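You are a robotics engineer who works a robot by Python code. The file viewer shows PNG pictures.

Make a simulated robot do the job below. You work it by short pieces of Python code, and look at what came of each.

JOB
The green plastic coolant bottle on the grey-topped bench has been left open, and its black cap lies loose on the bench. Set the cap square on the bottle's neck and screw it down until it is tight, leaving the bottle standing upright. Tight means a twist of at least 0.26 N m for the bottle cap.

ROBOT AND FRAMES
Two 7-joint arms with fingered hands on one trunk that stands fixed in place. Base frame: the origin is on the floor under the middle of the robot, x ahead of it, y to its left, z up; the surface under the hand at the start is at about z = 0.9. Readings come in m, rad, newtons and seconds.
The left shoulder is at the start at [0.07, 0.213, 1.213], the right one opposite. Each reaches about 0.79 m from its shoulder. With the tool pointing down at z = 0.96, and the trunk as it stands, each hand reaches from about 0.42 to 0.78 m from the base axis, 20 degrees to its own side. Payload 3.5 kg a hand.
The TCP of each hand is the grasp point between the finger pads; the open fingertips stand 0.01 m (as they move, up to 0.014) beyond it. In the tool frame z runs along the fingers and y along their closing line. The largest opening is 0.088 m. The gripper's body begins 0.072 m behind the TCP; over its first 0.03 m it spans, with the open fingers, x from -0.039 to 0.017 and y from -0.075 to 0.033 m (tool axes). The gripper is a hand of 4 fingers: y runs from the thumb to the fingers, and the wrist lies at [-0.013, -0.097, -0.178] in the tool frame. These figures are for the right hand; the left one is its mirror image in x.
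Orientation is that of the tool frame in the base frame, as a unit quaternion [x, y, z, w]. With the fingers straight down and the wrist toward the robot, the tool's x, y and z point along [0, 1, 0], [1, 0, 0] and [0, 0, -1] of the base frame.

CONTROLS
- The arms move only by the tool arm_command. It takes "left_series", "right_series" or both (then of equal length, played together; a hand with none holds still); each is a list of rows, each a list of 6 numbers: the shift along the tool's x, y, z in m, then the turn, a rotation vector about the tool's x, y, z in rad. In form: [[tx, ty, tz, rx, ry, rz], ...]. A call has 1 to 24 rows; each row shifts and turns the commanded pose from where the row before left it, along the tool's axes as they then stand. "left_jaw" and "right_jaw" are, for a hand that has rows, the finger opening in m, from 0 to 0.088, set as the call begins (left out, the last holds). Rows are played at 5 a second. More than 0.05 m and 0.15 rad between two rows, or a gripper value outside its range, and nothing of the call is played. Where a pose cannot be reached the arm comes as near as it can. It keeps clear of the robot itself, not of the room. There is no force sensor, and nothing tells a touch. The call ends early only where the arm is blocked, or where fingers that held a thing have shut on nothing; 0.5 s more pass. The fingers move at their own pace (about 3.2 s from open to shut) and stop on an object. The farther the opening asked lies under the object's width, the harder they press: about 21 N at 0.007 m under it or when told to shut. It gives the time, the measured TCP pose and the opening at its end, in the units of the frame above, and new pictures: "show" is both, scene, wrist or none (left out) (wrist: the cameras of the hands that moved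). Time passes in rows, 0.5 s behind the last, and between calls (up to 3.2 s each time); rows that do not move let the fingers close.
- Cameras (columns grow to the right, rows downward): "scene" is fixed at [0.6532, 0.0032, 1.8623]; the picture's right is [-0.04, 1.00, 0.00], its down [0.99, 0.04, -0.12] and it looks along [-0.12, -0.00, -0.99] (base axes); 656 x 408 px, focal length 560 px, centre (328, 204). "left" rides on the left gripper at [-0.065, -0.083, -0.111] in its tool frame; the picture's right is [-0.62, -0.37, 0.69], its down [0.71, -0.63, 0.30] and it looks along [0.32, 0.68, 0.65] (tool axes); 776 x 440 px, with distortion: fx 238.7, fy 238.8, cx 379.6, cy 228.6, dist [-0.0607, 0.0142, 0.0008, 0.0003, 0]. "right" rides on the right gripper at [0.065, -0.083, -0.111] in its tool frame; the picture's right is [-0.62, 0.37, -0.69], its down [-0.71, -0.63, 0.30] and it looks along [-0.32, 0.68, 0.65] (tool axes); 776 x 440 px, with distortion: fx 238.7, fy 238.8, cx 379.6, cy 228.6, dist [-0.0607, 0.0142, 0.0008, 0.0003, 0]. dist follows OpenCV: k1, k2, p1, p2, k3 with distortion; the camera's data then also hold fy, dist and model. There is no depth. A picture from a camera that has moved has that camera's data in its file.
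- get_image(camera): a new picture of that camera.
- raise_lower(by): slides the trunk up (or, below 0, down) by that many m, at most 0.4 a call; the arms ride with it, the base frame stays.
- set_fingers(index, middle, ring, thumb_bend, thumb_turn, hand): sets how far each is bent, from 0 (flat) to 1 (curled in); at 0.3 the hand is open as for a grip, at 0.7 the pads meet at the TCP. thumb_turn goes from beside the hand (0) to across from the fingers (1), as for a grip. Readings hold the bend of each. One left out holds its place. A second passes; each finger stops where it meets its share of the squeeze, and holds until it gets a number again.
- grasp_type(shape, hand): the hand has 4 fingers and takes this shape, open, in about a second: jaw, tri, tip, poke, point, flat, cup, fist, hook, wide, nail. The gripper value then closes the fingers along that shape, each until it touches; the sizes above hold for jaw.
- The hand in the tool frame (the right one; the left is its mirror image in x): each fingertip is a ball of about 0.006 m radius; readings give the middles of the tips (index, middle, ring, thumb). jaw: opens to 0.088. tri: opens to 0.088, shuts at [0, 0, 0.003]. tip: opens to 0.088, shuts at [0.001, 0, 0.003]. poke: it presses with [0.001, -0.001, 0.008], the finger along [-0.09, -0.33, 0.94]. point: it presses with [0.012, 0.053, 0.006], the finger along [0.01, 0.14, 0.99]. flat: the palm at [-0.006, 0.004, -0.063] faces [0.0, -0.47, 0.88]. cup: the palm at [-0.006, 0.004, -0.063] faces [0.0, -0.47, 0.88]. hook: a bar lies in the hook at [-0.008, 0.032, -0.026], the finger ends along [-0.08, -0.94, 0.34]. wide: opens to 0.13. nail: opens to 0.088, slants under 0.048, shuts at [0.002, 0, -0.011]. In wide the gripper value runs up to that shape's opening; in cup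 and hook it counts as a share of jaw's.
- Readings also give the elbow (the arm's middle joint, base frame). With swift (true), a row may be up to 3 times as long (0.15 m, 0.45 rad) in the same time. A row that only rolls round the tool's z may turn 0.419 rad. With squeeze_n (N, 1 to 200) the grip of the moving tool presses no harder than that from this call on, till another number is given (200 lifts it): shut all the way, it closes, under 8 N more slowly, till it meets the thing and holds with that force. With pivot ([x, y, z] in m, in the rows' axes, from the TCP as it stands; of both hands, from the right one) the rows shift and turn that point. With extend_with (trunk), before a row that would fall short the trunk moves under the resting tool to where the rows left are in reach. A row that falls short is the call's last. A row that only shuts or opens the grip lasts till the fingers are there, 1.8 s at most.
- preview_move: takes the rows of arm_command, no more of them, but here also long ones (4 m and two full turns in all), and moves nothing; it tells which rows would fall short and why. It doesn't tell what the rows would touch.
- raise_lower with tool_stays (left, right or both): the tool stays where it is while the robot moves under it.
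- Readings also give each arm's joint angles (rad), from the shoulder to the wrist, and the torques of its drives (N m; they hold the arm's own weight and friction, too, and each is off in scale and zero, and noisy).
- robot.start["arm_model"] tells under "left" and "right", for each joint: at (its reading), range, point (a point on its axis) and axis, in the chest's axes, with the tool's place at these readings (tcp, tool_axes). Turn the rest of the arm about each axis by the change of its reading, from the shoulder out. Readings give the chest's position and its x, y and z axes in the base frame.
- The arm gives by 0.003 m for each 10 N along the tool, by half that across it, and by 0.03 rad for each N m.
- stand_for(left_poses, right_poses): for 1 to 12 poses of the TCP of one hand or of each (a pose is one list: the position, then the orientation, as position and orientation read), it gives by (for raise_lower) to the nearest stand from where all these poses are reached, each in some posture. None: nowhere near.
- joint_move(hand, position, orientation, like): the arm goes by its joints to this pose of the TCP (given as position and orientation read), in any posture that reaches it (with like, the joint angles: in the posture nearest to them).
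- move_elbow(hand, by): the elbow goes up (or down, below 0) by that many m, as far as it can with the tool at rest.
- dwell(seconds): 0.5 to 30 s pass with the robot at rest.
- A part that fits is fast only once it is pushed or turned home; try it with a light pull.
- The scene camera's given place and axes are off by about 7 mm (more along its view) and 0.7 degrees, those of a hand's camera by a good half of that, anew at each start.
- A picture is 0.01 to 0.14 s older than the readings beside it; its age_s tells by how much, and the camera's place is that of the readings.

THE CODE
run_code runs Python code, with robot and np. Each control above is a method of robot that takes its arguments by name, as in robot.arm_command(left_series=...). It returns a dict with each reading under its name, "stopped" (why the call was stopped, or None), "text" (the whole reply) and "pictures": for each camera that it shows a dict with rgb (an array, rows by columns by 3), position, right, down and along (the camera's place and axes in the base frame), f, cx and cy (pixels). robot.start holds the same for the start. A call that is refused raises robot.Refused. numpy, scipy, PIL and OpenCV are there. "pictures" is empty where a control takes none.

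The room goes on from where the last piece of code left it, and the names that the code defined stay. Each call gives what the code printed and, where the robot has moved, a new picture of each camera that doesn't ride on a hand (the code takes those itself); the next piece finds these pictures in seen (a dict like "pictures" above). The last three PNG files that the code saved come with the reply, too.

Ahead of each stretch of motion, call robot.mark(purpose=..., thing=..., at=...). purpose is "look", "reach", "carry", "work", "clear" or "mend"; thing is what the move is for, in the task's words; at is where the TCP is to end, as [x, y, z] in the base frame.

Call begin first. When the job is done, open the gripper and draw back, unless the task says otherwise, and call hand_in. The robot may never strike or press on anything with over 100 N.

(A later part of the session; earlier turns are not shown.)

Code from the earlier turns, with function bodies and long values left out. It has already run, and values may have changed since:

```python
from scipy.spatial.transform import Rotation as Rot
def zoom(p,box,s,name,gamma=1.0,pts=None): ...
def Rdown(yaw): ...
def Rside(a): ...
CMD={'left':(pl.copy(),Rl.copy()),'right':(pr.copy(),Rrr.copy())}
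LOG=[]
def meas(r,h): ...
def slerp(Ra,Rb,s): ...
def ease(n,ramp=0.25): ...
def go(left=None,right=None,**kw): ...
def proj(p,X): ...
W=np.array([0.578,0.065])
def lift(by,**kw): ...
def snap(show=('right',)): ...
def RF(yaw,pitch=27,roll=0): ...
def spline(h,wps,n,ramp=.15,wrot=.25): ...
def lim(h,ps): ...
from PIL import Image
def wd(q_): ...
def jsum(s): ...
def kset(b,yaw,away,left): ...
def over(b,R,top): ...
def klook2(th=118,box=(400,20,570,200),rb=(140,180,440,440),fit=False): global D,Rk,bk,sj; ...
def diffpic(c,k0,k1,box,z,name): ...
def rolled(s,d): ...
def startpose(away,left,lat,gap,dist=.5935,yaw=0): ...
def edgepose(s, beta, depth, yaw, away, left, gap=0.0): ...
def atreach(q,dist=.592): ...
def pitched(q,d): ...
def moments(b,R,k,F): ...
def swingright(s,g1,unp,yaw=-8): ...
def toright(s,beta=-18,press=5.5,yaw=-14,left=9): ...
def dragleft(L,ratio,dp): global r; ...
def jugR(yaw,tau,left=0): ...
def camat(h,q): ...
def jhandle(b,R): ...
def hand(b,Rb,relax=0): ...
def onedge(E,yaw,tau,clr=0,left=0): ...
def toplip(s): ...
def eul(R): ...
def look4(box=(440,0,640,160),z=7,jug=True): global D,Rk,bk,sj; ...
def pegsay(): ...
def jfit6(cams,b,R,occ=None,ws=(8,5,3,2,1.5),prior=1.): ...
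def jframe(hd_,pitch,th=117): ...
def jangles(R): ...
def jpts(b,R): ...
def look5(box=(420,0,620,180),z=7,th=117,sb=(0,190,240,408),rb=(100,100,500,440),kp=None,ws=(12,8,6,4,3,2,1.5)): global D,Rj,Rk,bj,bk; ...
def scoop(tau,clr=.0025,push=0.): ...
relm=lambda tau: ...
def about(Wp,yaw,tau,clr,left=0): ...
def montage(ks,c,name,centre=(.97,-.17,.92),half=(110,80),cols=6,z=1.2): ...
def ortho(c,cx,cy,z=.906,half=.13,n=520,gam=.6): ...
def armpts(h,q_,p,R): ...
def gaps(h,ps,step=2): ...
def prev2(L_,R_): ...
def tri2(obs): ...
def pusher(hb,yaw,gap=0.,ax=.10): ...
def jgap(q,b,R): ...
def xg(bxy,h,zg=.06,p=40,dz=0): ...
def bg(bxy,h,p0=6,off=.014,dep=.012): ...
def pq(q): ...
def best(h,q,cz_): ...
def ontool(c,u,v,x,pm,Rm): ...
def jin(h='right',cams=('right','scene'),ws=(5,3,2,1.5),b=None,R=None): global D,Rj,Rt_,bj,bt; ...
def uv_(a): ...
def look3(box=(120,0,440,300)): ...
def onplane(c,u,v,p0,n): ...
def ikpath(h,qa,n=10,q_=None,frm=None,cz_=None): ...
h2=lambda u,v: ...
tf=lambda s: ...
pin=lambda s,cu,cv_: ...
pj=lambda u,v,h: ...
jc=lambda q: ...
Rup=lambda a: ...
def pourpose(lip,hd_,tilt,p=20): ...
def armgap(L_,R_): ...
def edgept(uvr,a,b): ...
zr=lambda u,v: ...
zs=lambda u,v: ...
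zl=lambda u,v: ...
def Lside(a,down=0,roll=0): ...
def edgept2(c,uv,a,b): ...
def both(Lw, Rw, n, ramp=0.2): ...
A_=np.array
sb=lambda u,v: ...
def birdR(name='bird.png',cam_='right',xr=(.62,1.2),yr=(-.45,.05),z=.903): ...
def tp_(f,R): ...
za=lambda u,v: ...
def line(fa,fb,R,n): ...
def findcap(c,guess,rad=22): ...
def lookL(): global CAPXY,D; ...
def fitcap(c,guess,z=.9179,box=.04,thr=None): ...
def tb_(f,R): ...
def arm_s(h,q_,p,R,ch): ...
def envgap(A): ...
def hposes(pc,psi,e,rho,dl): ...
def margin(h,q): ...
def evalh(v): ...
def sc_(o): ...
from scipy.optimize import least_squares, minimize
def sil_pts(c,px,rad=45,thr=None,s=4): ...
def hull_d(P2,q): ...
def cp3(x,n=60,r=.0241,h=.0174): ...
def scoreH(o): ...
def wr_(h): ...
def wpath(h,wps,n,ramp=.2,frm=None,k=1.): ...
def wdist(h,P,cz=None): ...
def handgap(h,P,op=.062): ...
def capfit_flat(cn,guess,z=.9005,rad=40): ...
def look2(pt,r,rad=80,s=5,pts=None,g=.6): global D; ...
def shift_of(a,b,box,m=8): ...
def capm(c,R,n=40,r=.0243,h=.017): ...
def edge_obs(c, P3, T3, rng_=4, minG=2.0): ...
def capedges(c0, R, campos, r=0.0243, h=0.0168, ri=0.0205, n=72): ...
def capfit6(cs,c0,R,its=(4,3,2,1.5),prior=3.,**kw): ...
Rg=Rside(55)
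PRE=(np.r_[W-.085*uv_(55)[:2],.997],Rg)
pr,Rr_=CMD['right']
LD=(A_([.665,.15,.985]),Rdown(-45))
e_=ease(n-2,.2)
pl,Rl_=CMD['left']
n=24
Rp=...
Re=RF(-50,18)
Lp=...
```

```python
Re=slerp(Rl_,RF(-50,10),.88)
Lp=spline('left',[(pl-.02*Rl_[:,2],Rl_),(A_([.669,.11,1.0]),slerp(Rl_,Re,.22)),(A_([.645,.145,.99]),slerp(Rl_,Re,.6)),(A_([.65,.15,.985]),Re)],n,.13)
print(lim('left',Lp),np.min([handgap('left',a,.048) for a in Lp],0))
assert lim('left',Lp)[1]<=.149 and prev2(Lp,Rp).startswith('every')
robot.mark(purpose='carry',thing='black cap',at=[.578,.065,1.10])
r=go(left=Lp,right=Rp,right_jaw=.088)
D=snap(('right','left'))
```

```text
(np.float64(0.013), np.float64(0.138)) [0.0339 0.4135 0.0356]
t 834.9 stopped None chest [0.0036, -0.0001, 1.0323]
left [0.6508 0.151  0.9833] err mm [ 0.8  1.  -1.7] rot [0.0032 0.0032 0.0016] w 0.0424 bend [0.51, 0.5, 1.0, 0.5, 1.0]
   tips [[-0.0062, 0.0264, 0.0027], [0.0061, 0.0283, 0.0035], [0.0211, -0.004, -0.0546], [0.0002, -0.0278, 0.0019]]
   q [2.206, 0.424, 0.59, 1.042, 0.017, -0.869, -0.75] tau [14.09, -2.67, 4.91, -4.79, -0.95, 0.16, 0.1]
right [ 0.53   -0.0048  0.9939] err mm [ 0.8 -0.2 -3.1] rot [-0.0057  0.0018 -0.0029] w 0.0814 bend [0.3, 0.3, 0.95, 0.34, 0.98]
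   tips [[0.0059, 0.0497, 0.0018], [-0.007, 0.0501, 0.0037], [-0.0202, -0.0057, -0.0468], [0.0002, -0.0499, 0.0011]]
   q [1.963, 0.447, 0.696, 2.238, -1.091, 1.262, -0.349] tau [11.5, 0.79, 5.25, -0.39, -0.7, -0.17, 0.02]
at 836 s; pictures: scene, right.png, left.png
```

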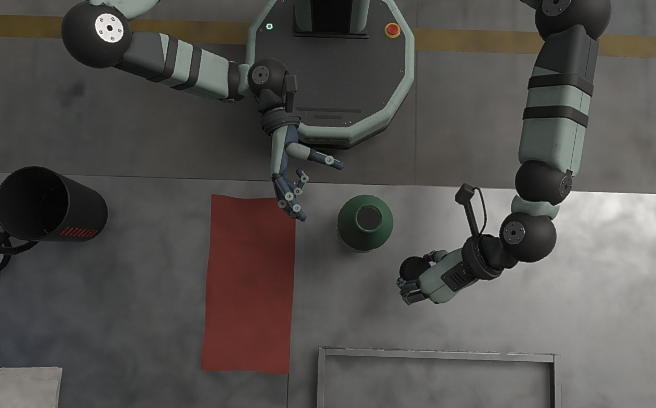

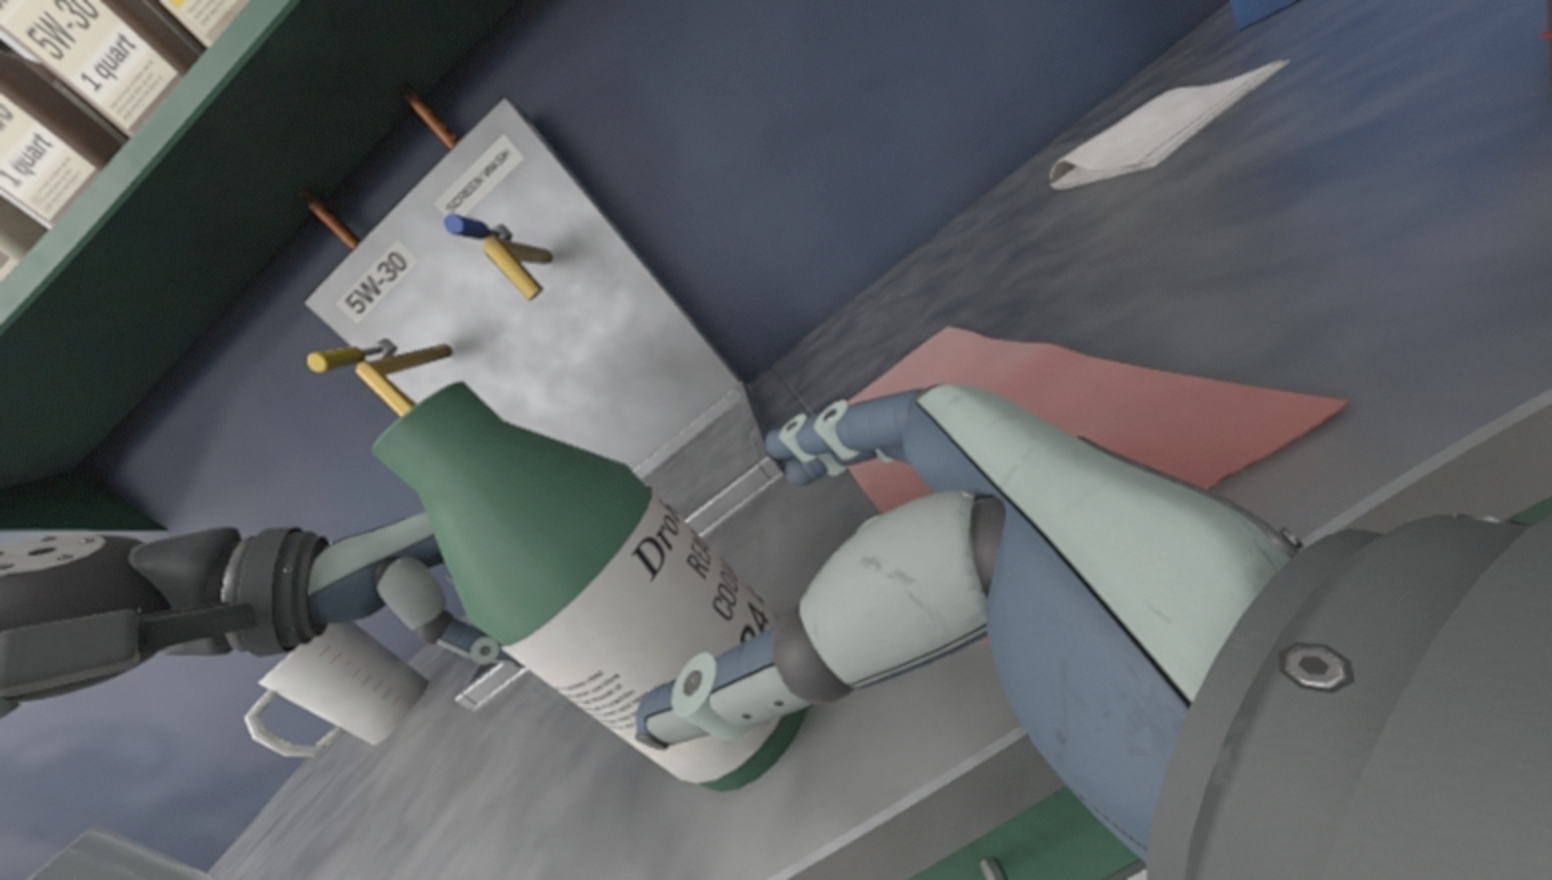

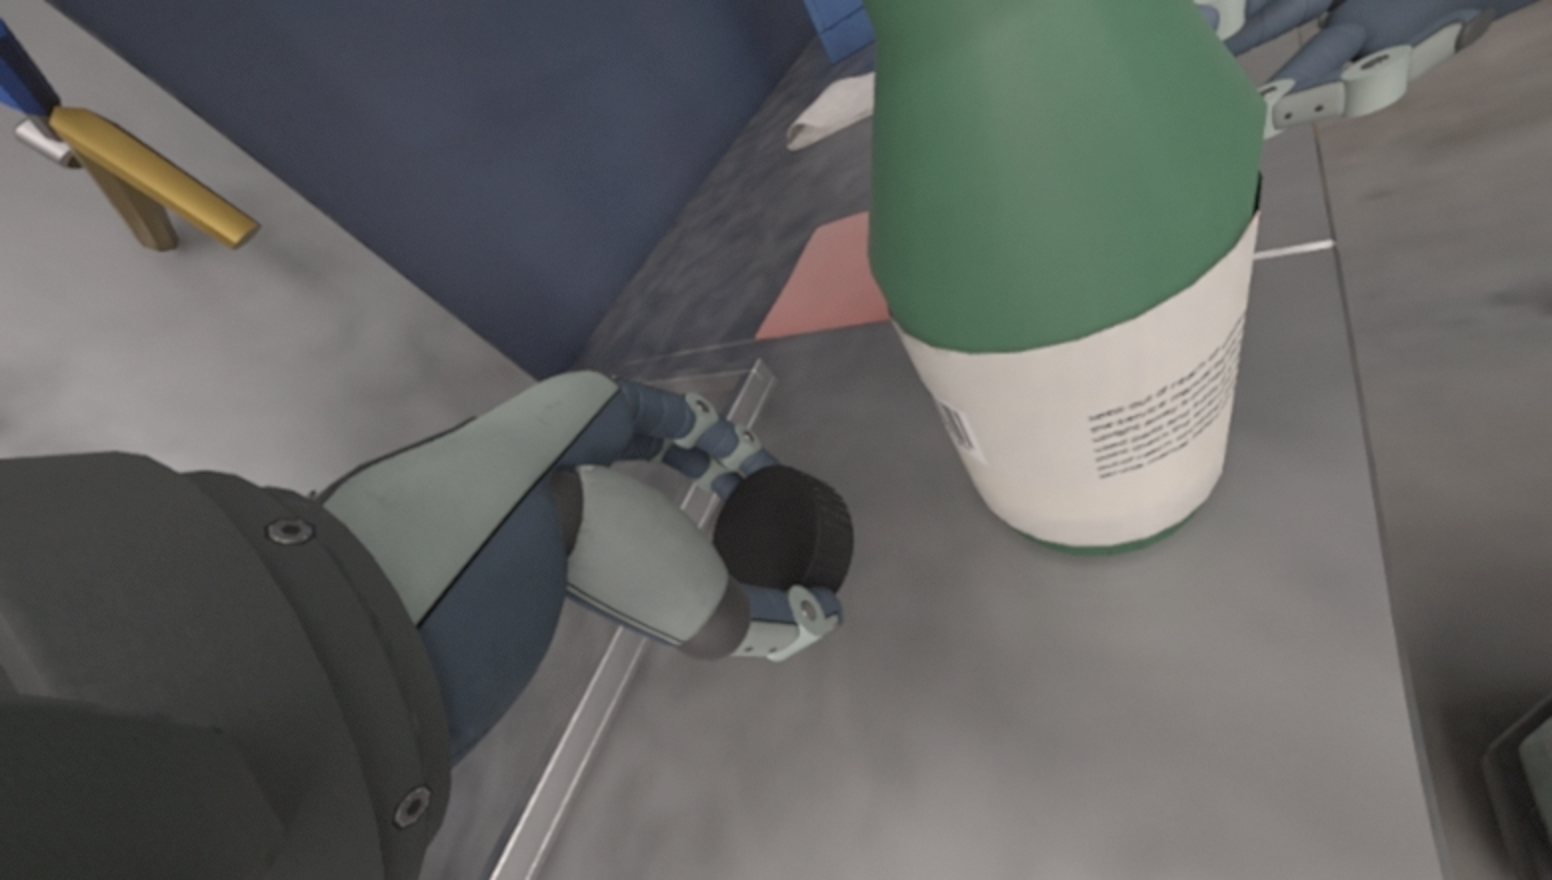

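```python
r=robot.grasp_type(shape='wide',hand='right'); LOG.append(r)
keepR=CMD['right']; keepL=CMD['left']
r=lift(.165,tool_stays='right')
D=snap(('right','left'))
```

```text
t 842.5 stopped None chest [0.0042, -0.001, 1.1966]
left [0.6504 0.1499 1.148 ] err mm [0. 0. 0.] rot [0.0032 0.0032 0.0016] w 0.0419 bend [0.51, 0.5, 1.0, 0.5, 1.0]
   tips [[-0.0073, 0.0272, 0.003], [0.0069, 0.0281, 0.0034], [0.0211, -0.004, -0.0546], [0.0002, -0.0278, 0.0019]]
   q [2.196, 0.435, 0.637, 1.042, 0.086, -0.867, -0.803] tau [14.94, -1.94, 4.52, -5.01, -0.89, 0.11, 0.13]
right [ 0.5274 -0.0044  0.9926] err mm [0. 0. 0.] rot [-0.0051  0.0005 -0.0036] w 0.1298 bend [0.13, 0.15, 0.12, 0.0, 1.0]
   tips [[0.0051, 0.0699, -0.012], [-0.009, 0.0711, -0.0119], [-0.0228, 0.0706, -0.014], [-0.0001, -0.0709, -0.0129]]
   q [1.206, 0.422, 0.894, 1.88, -1.473, 0.834, -0.899] tau [11.24, 0.69, 5.09, 1.79, -0.67, -0.42, -0.05]
at 843 s; pictures: scene, right.png, left.png
```

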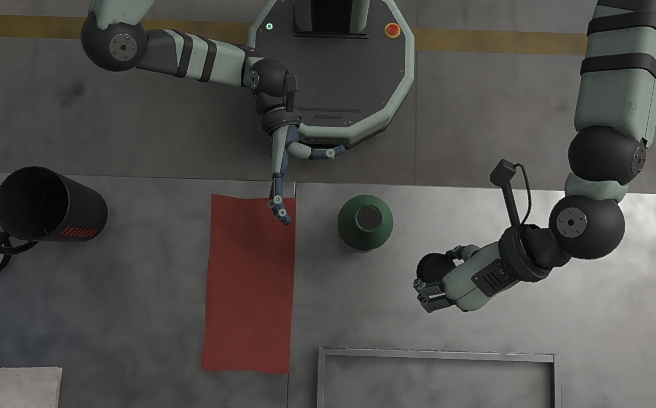

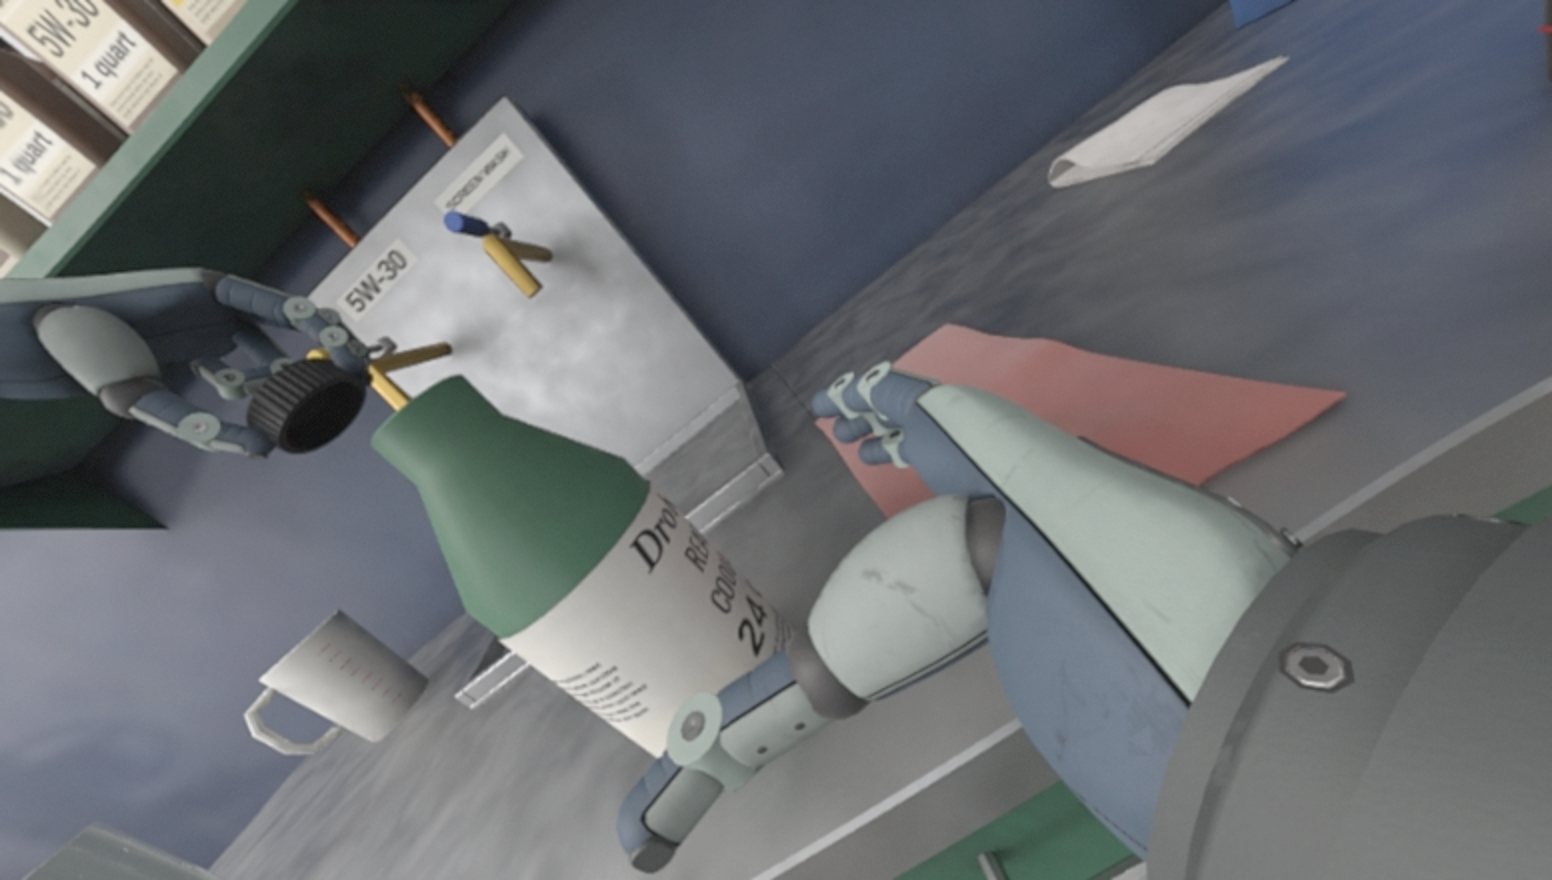

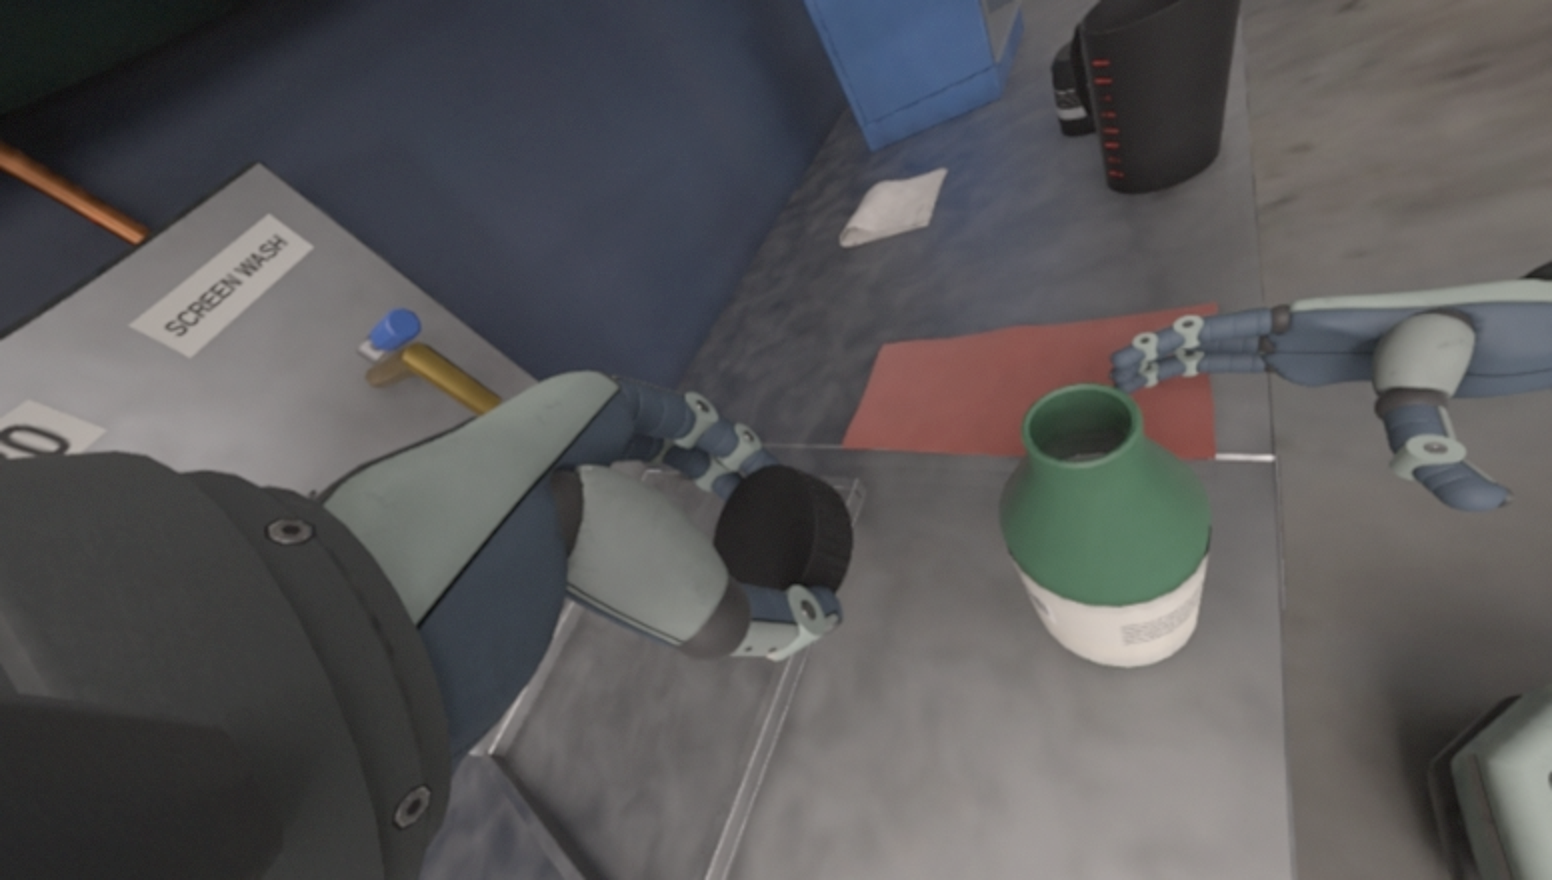

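```python
CMD['right']=keepR; CMD['left']=(keepL[0]+A_([0,0,.165]),keepL[1])
pl,Rl_=meas(r,'left'); FL=np.diag([1,-1,-1.])
for cs in (['right'],['left'],['scene'],['right','left'],['right','left','scene']):
    c1,R1,e=capfit6([D[k] for k in cs],pl+Rl_@A_([0,0,.002]),Rl_@FL,its=(3,2,1.5))
    print(cs,e,'in left',((c1-pl)@Rl_).round(4),(R1[:,2]@Rl_).round(3))
def botedges(x,campos):
    R=Rot.from_rotvec([x[3],x[4],0]).as_matrix(); v=(campos-x[:3])@R; P=[];T=[]
    a=np.linspace(0,2*np.pi,60,endpoint=False); U=np.c_[np.cos(a),np.sin(a),0*a]; Tn=np.c_[-np.sin(a),np.cos(a),0*a]
    m=np.ones(60,bool) if v[2]>.194 else (U@v>.0197)
    P.append((.0197*U+[0,0,.194])[m]); T.append(Tn[m])
    d=np.hypot(*v[:2])
    if v[2]<.6:
        m=U@v>.0424*1.5; P.append((.0424*U+[0,0,.1135])[m]); T.append(Tn[m])
        for rr,zz in ((.0197,np.linspace(.177,.192,8)),(.0425,np.linspace(.02,.125,14))):
            if rr<.02 and v[2]>.2: continue
            for sg in (1,-1):
                b=np.arctan2(v[1],v[0])+sg*np.arccos(rr/d); P.append(np.c_[rr*np.cos(b)+0*zz,rr*np.sin(b)+0*zz,zz]); T.append(np.tile([0,0,1.],(len(zz),1)))
    return np.vstack(P),np.vstack(T)
def botfit(cs,x,its=(4,3,2,1.5),tilt=False):
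    x=A_(x,float)
    for rg in its:
        ob=[]; R=Rot.from_rotvec([x[3],x[4],0]).as_matrix()
        for c in cs:
            P,T=botedges(x,c['position']); q,nn,ok=edge_obs(c,x[:3]+P@R.T,T@R.T,rg); ob.append((c,P[ok],q[ok],nn[ok]))
        def f(y):
            Rn=Rot.from_rotvec([y[3],y[4],0]).as_matrix()
            return np.concatenate([((proj(c,y[:3]+P@Rn.T)-q)*nn).sum(1) for c,P,q,nn in ob]+[np.repeat(y[3:]*(1 if tilt else 300),30),[(y[2]-.9005)*100]])
        s=least_squares(f,x,loss='soft_l1',f_scale=.5,x_scale=[.001]*3+[.01]*2); x=s.x
    return x.round(4),(x[:3]+.194*Rot.from_rotvec([x[3],x[4],0]).as_matrix()[:,2]).round(4),round(np.median(abs(s.fun[:-61])),2)
for cs in (['right'],['left'],['scene'],['right','left','scene']):
    print(cs,botfit([D[k] for k in cs],[.578,.065,.9005,0,0]))
xb=botfit(list(D.values()),[.578,.065,.9005,0,0])[0]
o=[]
for cn,rad,s in (('right',100,3),('left',100,3),('scene',50,6)):
    px=proj(D[cn],A_([[.59,.08,1.08]]))[0].astype(int)
    o.append(zoom(D[cn],(px[0]-rad,px[1]-rad,px[0]+rad,px[1]+rad),s,None,.6,proj(D[cn],np.vstack([capm(c1,R1),xb[:3]+botedges(xb,D[cn]['position'])[0]]))))
Image.fromarray(np.hstack(o)).save('z.png')
```

```text
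['right'] 0.51 in left [-0.0131 -0.004   0.0122] [ 0.056  0.023 -0.998]
['left'] 0.17 in left [ 0.0003 -0.0004  0.0005] [ 0.048  0.051 -0.998]
['scene'] 0.23 in left [-0.0009  0.0012 -0.002 ] [ 0.021 -0.049 -0.999]
['right', 'left'] 0.69 in left [ 0.002  -0.0002  0.0037] [ 0.083  0.002 -0.997]
['right', 'left', 'scene'] 0.65 in left [ 0.0017 -0.0004  0.0039] [ 0.079  0.005 -0.997]
['right'] (array([ 0.5795,  0.0676,  0.8998, -0.    ,  0.    ]), array([0.5795, 0.0676, 1.0938]), np.float64(0.19))
['left'] (array([ 0.5792,  0.0611,  0.8948,  0.0002, -0.0001]), array([0.5792, 0.0611, 1.0888]), np.float64(0.47))
['scene'] (array([ 0.5756,  0.0677,  0.8644, -0.    , -0.    ]), array([0.5756, 0.0677, 1.0584]), np.float64(0.17))
['right', 'left', 'scene'] (array([ 0.5789,  0.0664,  0.8999,  0.0001, -0.0002]), array([0.5789, 0.0664, 1.0939]), np.float64(0.51))
at 843 s; pictures: z.png
```

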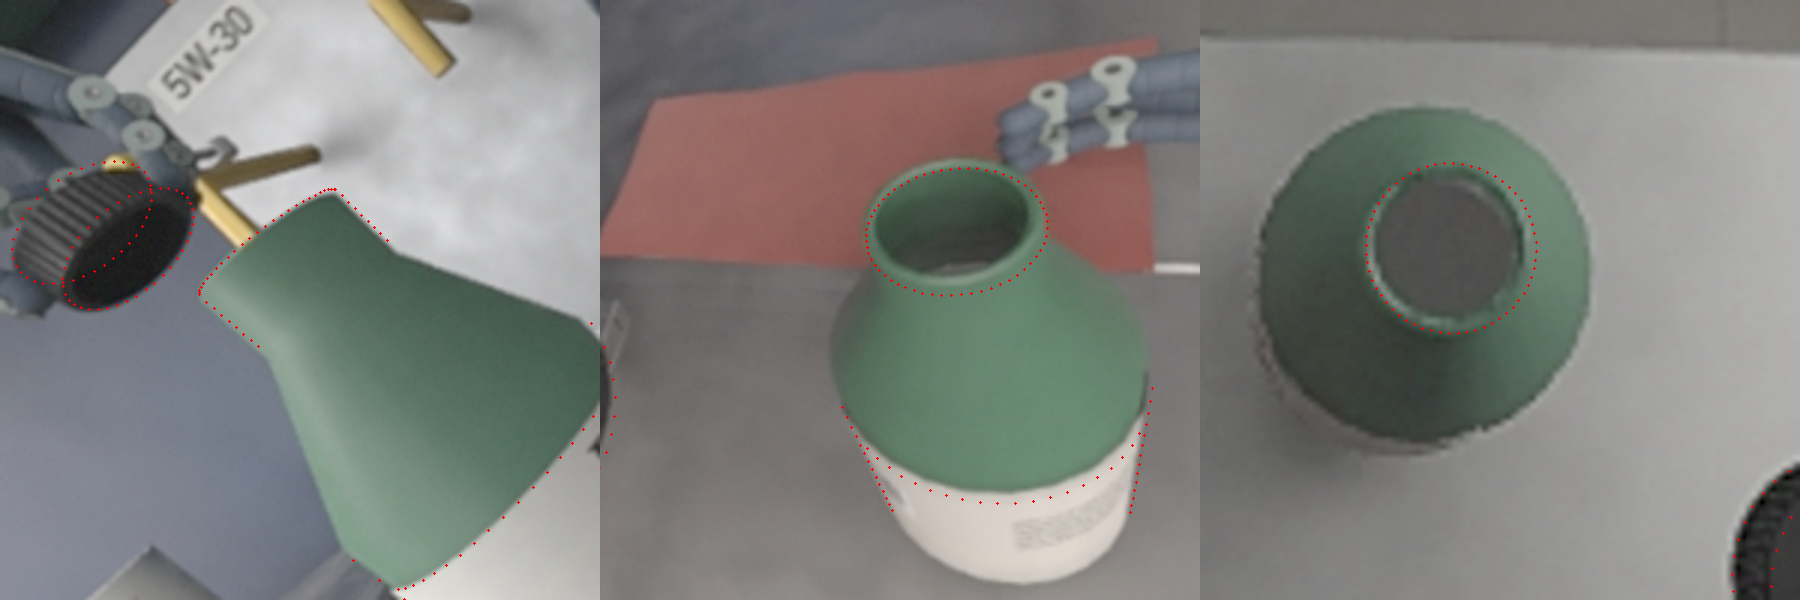

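```python
WB=A_([.5788,.0662])
GR=(np.r_[WB+.002*uv_(55)[:2],.999],Rg); OV=(np.r_[WB,1.128],Rdown(26))
n=14
Rp=spline('right',[GR],n,.25); Lp=spline('left',[OV],n,.2)
print(lim('left',Lp),lim('right',Rp),np.min([handgap('left',a,.048) for a in Lp],0),gaps('left',Lp),gaps('right',Rp))
t=prev2(Lp,Rp); print(t)
assert lim('left',Lp)[1]<=.149 and t.startswith('every')
r=go(left=Lp,right=Rp)
D=snap(('right','left'))
```

```text
(np.float64(0.01), np.float64(0.111)) (np.float64(0.008), np.float64(0.0)) [0.0242 0.3574 0.2175] ('bottle 0.055 black 0.363 table 0.249 ikerr -0.000', array([ 2.47, -0.11,  0.71,  1.43,  0.99, -0.4 ,  0.28])) ('bottle -0.020 black 0.210 table 0.051 ikerr -0.000', array([ 1.23,  0.25,  1.04,  1.6 , -1.11,  0.93, -0.6 ]))
every row is in reach
left fingertips at the last pose, as now bent (base frame): [[0.607, 0.072, 1.124], [0.602, 0.085, 1.123], [0.567, 0.083, 1.182], [0.555, 0.054, 1.125]]
right fingertips at the last pose, as now bent (base frame): [[0.63, 0.018, 1.002], [0.631, 0.017, 0.988], [0.63, 0.016, 0.974], [0.514, 0.099, 0.997]]
t 846.1 stopped None chest [0.0042, 0.0002, 1.1987]
left [0.5804 0.0651 1.1262] err mm [ 1.6 -1.1 -1.8] rot [ 0.0011  0.0017 -0.0029] w 0.0419 bend [0.51, 0.5, 1.0, 0.5, 1.0]
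   tips [[-0.0073, 0.0272, 0.003], [0.0069, 0.0281, 0.0034], [0.0211, -0.004, -0.0546], [0.0002, -0.0278, 0.0019]]
   q [2.468, -0.119, 0.705, 1.428, 0.993, -0.4, 0.281] tau [11.51, 3.86, 2.03, -5.05, 0.13, 0.44, 0.07]
right [0.5793 0.0669 0.9953] err mm [-0.6 -0.9 -3.7] rot [-0.0051  0.0005 -0.0036] w 0.1298 bend [0.13, 0.15, 0.12, 0.0, 1.0]
   tips [[0.0051, 0.0699, -0.012], [-0.009, 0.0711, -0.0119], [-0.0228, 0.0706, -0.014], [-0.0001, -0.0709, -0.0129]]
   q [1.129, 0.269, 1.162, 1.588, -1.089, 0.855, -0.702] tau [12.73, 0.27, 5.92, 1.21, -0.75, -0.48, -0.01]
at 846 s; pictures: scene, right.png, left.png
```

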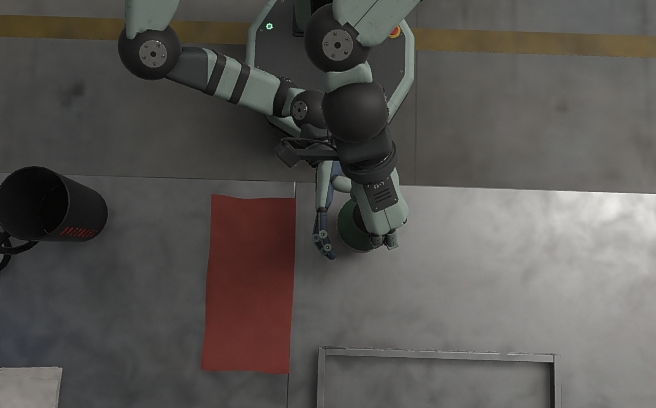

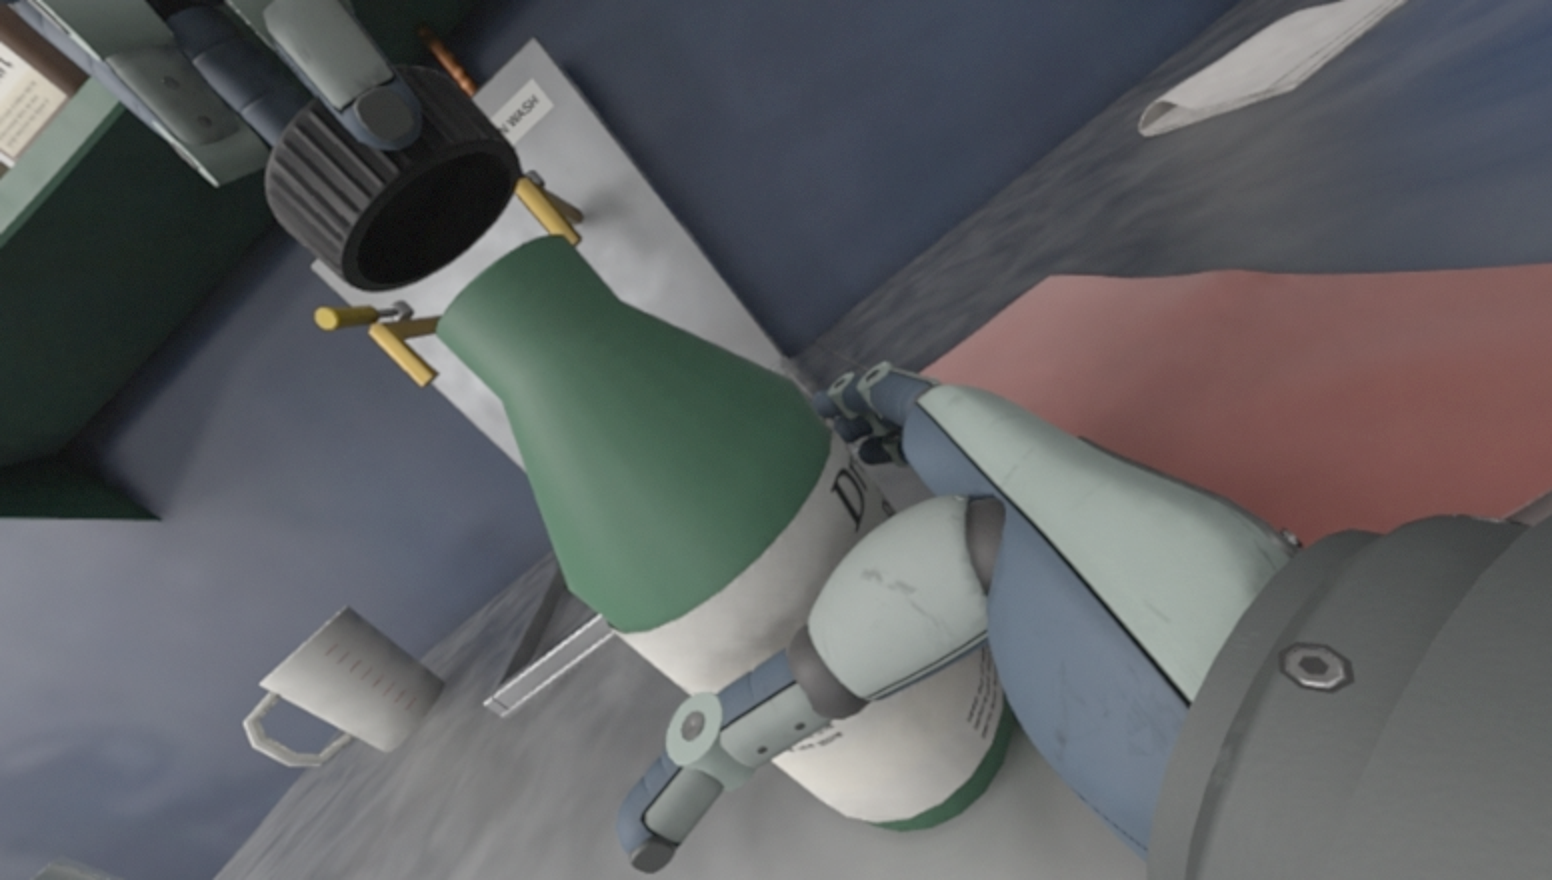

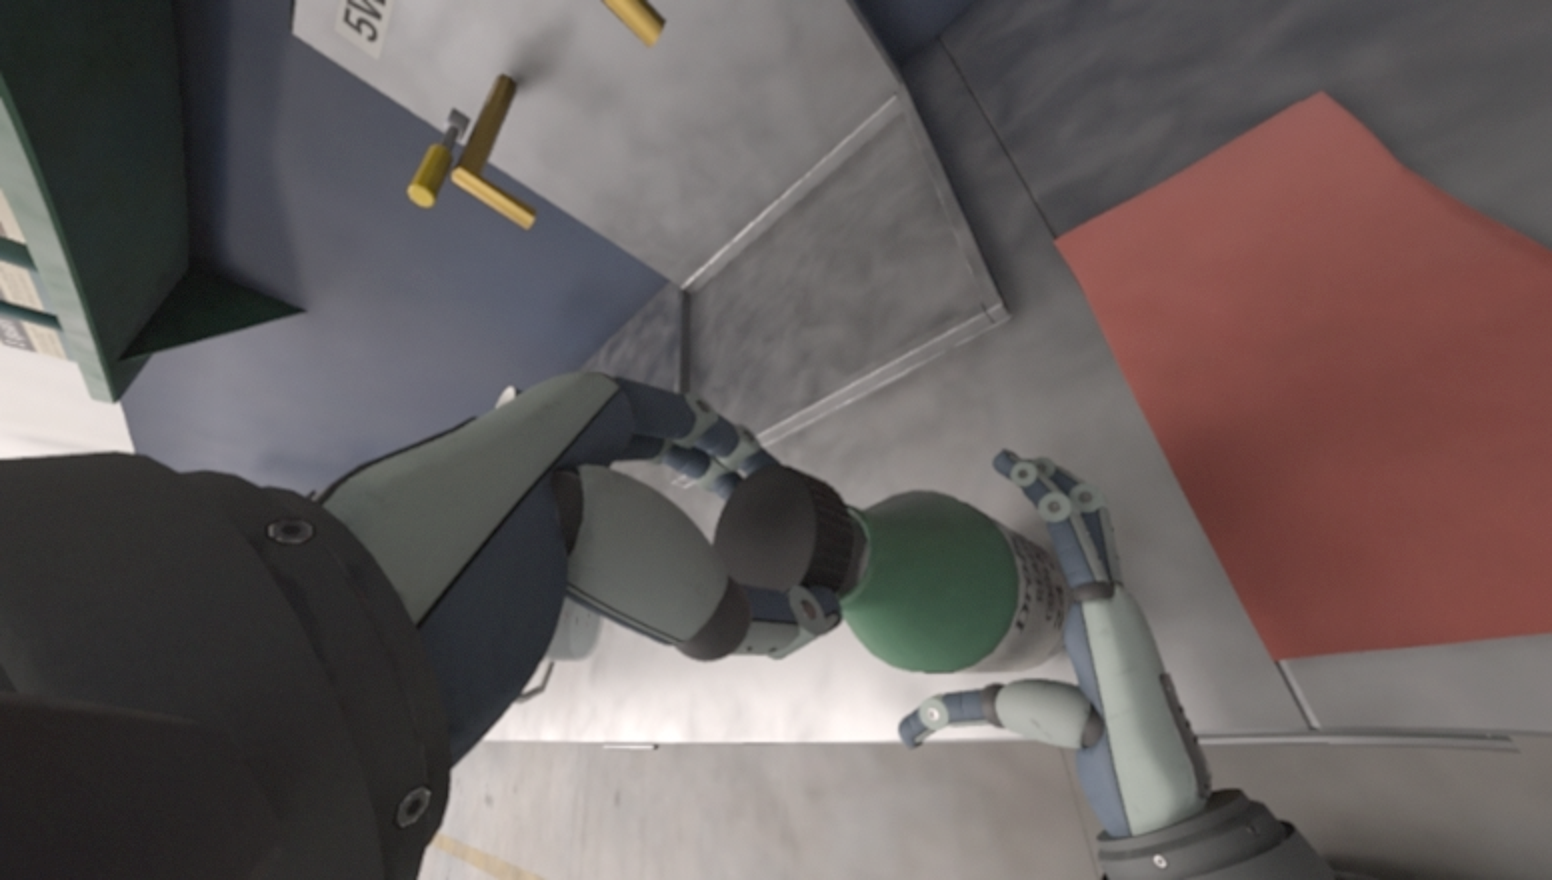

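```python
pr,Rr_=meas(r,'right')
xb=botfit([D['right']],[.579,.0665,.9,0,0]); print(xb,((np.r_[xb[0][:2],pr[2]]-pr)@Rr_).round(4))
print(botfit([D['right']],xb[0],tilt=True))
off=(np.r_[xb[0][:2],pr[2]]-pr)@Rr_
assert abs(off[1])<.003 and -.006<off[2]<.003
D_pre=D
robot.mark(purpose='reach',thing='green coolant bottle',at=[float(x) for x in pr])
r=go(right=[CMD['right']]*4,right_jaw=0,squeeze_n=8)
D=snap(('right','left'))
print(botfit([D['right']],xb[0],tilt=True))
```

```text
(array([0.5806, 0.0681, 0.9018, 0.0001, 0.0001]), array([0.5806, 0.0681, 1.0958]), np.float64(0.2)) [0.     0.0004 0.0017]
(array([ 0.5792,  0.0677,  0.9017, -0.0026,  0.0088]), array([0.5809, 0.0682, 1.0957]), np.float64(0.19))
t 849.1 stopped None chest [0.0038, 0.0001, 1.1987]
left [0.5804 0.065  1.1264] err mm [ 1.6 -1.2 -1.6] rot [ 0.0011  0.0017 -0.0046] w 0.0419 bend [0.51, 0.5, 1.0, 0.5, 1.0]
   tips [[-0.0073, 0.0272, 0.003], [0.0069, 0.0281, 0.0034], [0.0211, -0.004, -0.0546], [0.0002, -0.0278, 0.0019]]
   q [2.468, -0.119, 0.705, 1.426, 0.993, -0.4, 0.279] tau [12.06, 3.74, 1.9, -5.38, 0.18, 0.35, 0.1]
right [0.5786 0.0662 0.9964] err mm [-1.3 -1.6 -2.6] rot [-0.0025 -0.0013 -0.0048] w 0.083 bend [0.31, 0.35, 0.36, 0.32, 0.98]
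   tips [[0.0052, 0.0489, 0.0029], [-0.0083, 0.0441, 0.004], [-0.0232, 0.0444, 0.0008], [-0.0004, -0.0493, 0.0016]]
   q [1.129, 0.269, 1.162, 1.587, -1.091, 0.853, -0.702] tau [12.55, -0.14, 5.72, 1.24, -0.76, -0.33, 0.0]
(array([ 0.579 ,  0.0688,  0.9019, -0.0008,  0.0064]), array([0.5802, 0.0689, 1.0959]), np.float64(0.2))
at 849 s; pictures: scene, right.png, left.png
```

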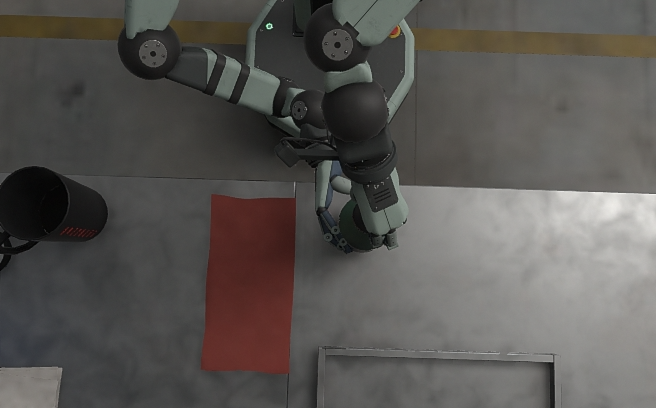

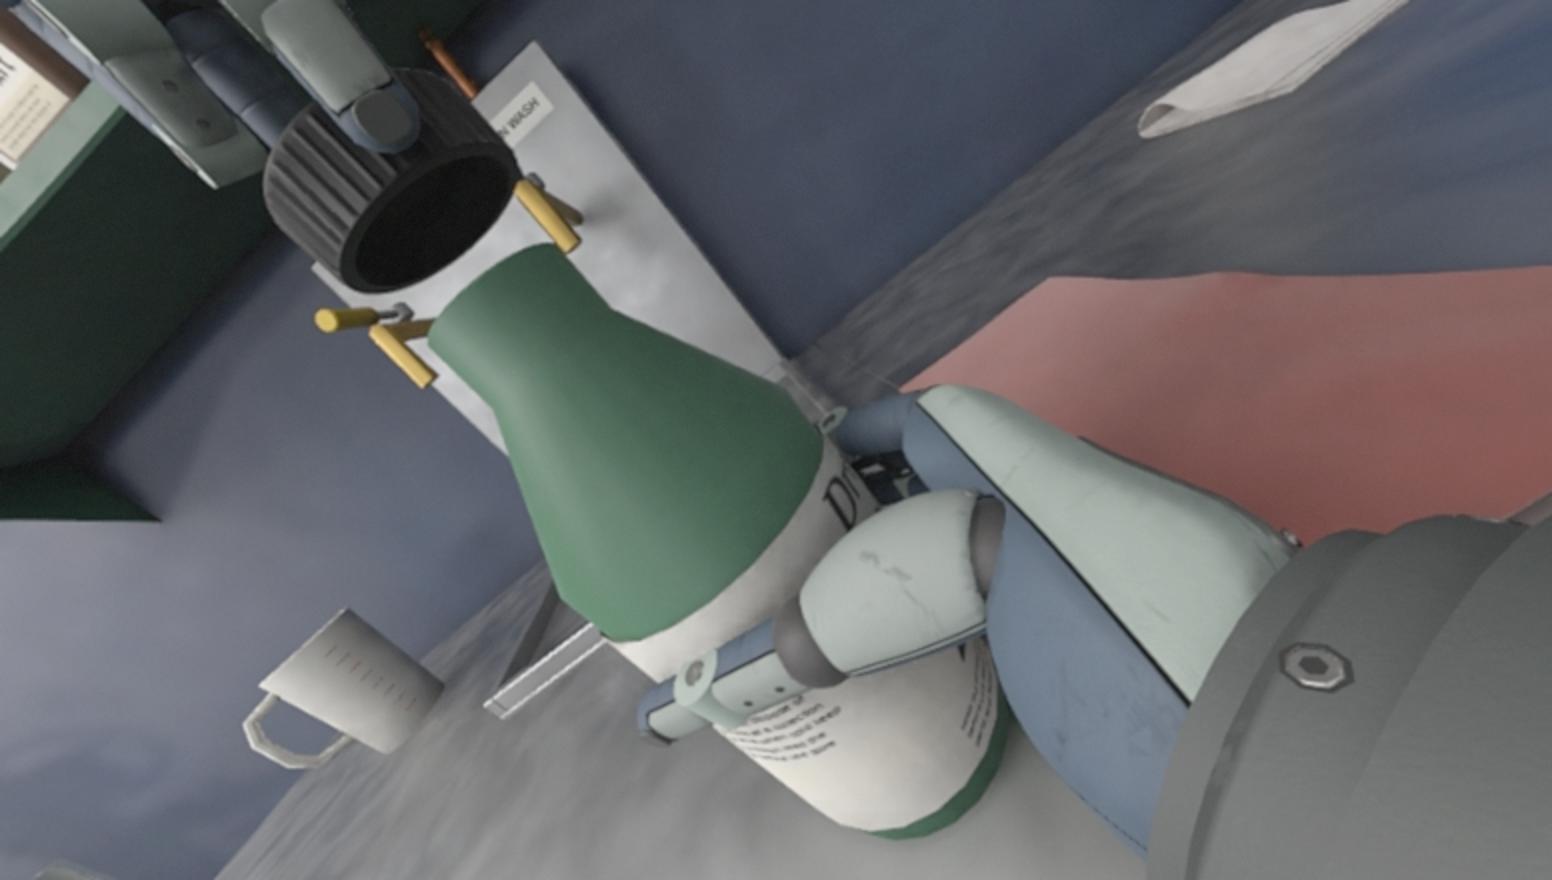

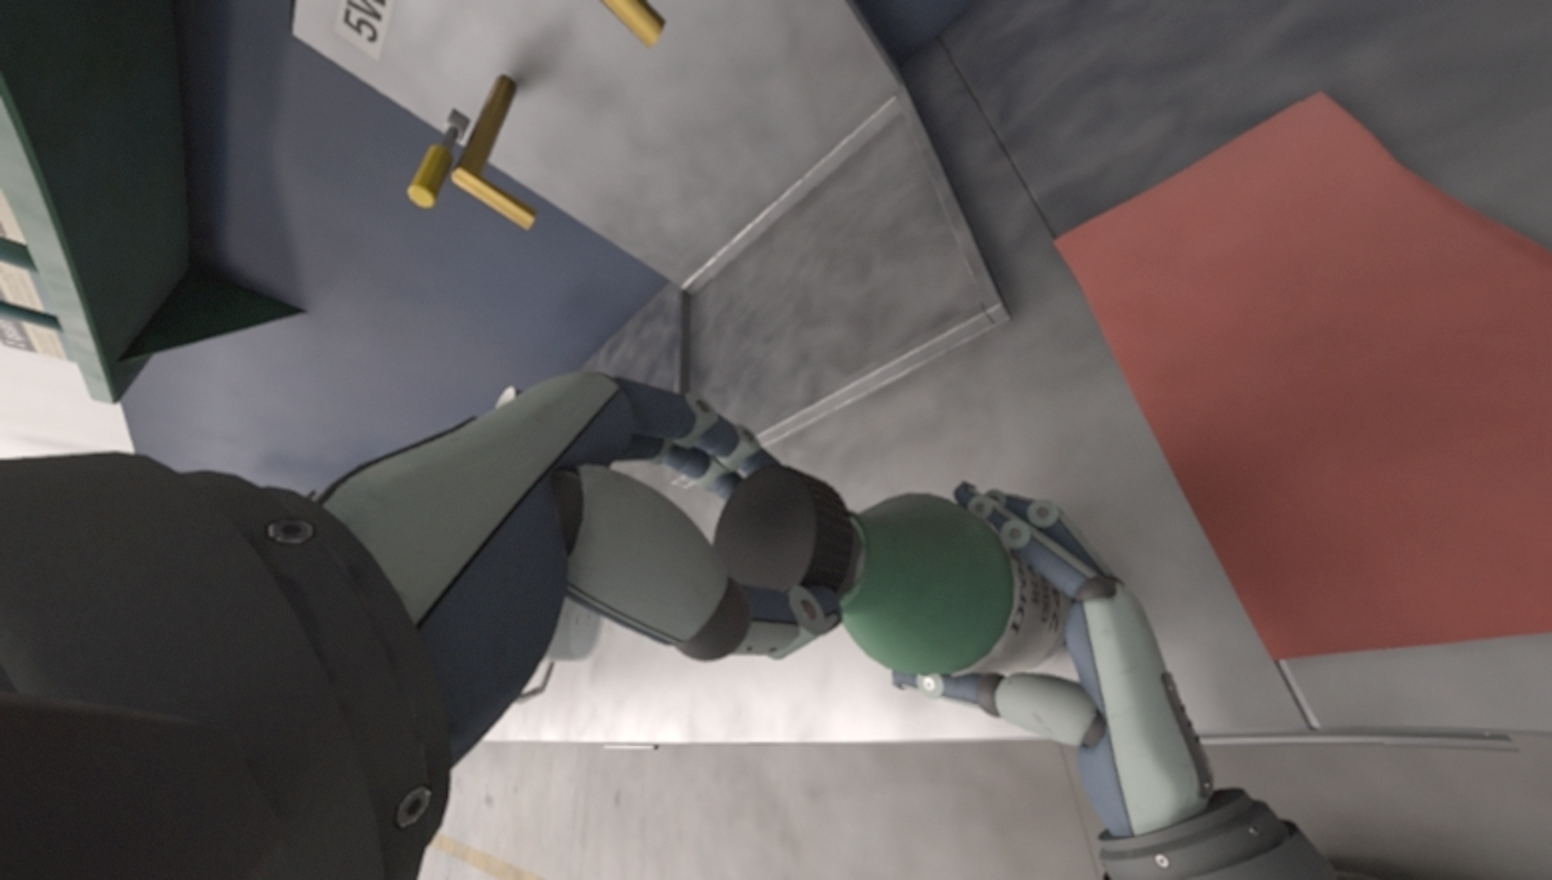

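```python
D=snap(())
pl,Rl_=meas(r,'left')
xb,nk,e=botfit([D['right']],[.579,.0688,.9019,0,0],tilt=True); print(xb,nk,e)
for kw in (dict(),dict(r=.0245,h=.0174,ri=.0208),dict(r=.024,h=.0174,ri=.0205)):
  for cs in (['right'],['left'],['right','left']):
    c1,R1,e=capfit6([D[k] for k in cs],pl+Rl_@A_([0.001,0,.002]),Rl_@FL,its=(6,4,3,2,1.5) if 'right' in cs else (3,2,1.5),**kw)
    print(cs,e,c1.round(4),'up',R1[:,2].round(3),'in left',((c1-pl)@Rl_).round(4),(R1[:,2]@Rl_).round(3))
c1,R1,e=capfit6([D['right']],pl+Rl_@A_([0.001,0,.002]),Rl_@FL,its=(6,4,3,2,1.5))
Rb=Rot.from_rotvec([xb[3],xb[4],0]).as_matrix()
o=[]
for cn,rad,s,pt in (('right',100,5,[.58,.067,1.11]),('left',50,10,[.58,.067,1.11])):
    px=proj(D[cn],A_([pt]))[0].astype(int)
    o.append(zoom(D[cn],(px[0]-rad,px[1]-rad,px[0]+rad,px[1]+rad),s,None,.55,proj(D[cn],np.vstack([c1+capedges(c1,R1,D[cn]['position'])[0]@R1.T,xb[:3]+botedges(xb,D[cn]['position'])[0]@Rb.T]))))
Image.fromarray(np.hstack(o)).save('z.png')
print(D['right']['position'],D['left']['position'])
```

```text
[ 0.5789  0.0687  0.9019 -0.0014  0.0071] [0.5803 0.069  1.0959] 0.2
['right'] 0.32 [0.5777 0.0664 1.1229] up [0.014 0.031 0.999] in left [ 0.0025 -0.0018  0.0035] [ 0.024  0.025 -0.999]
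['left'] 0.34 [0.5778 0.0633 1.1274] up [0.032 0.08  0.996] in left [-0.0005 -0.0031 -0.001 ] [ 0.06   0.062 -0.996]
['right', 'left'] 0.41 [0.579  0.0669 1.1234] up [0.018 0.035 0.999] in left [ 0.0023 -0.0005  0.003 ] [ 0.025  0.031 -0.999]
['right'] 0.3 [0.5798 0.0671 1.124 ] up [0.018 0.034 0.999] in left [0.0022 0.0004 0.0024] [ 0.024  0.03  -0.999]
['left'] 0.36 [0.5777 0.0632 1.1271] up [0.029 0.088 0.996] in left [-0.0004 -0.0032 -0.0007] [ 0.068  0.063 -0.996]
['right', 'left'] 0.4 [0.5794 0.0669 1.1235] up [0.028 0.036 0.999] in left [ 0.0022 -0.      0.0029] [ 0.022  0.04  -0.999]
['right'] 0.36 [0.5782 0.0667 1.1232] up [0.024 0.037 0.999] in left [ 0.0025 -0.0013  0.0032] [ 0.024  0.036 -0.999]
['left'] 0.31 [0.5791 0.0644 1.1255] up [0.011 0.062 0.998] in left [ 0.     -0.0014  0.0009] [ 0.053  0.036 -0.998]
['right', 'left'] 0.37 [0.5786 0.0667 1.1235] up [0.024 0.032 0.999] in left [ 0.0023 -0.0008  0.0029] [ 0.021  0.034 -0.999]
[0.4516 0.0268 1.0644] [ 0.5306 -0.0342  1.2408]
at 849 s; pictures: z.png
```

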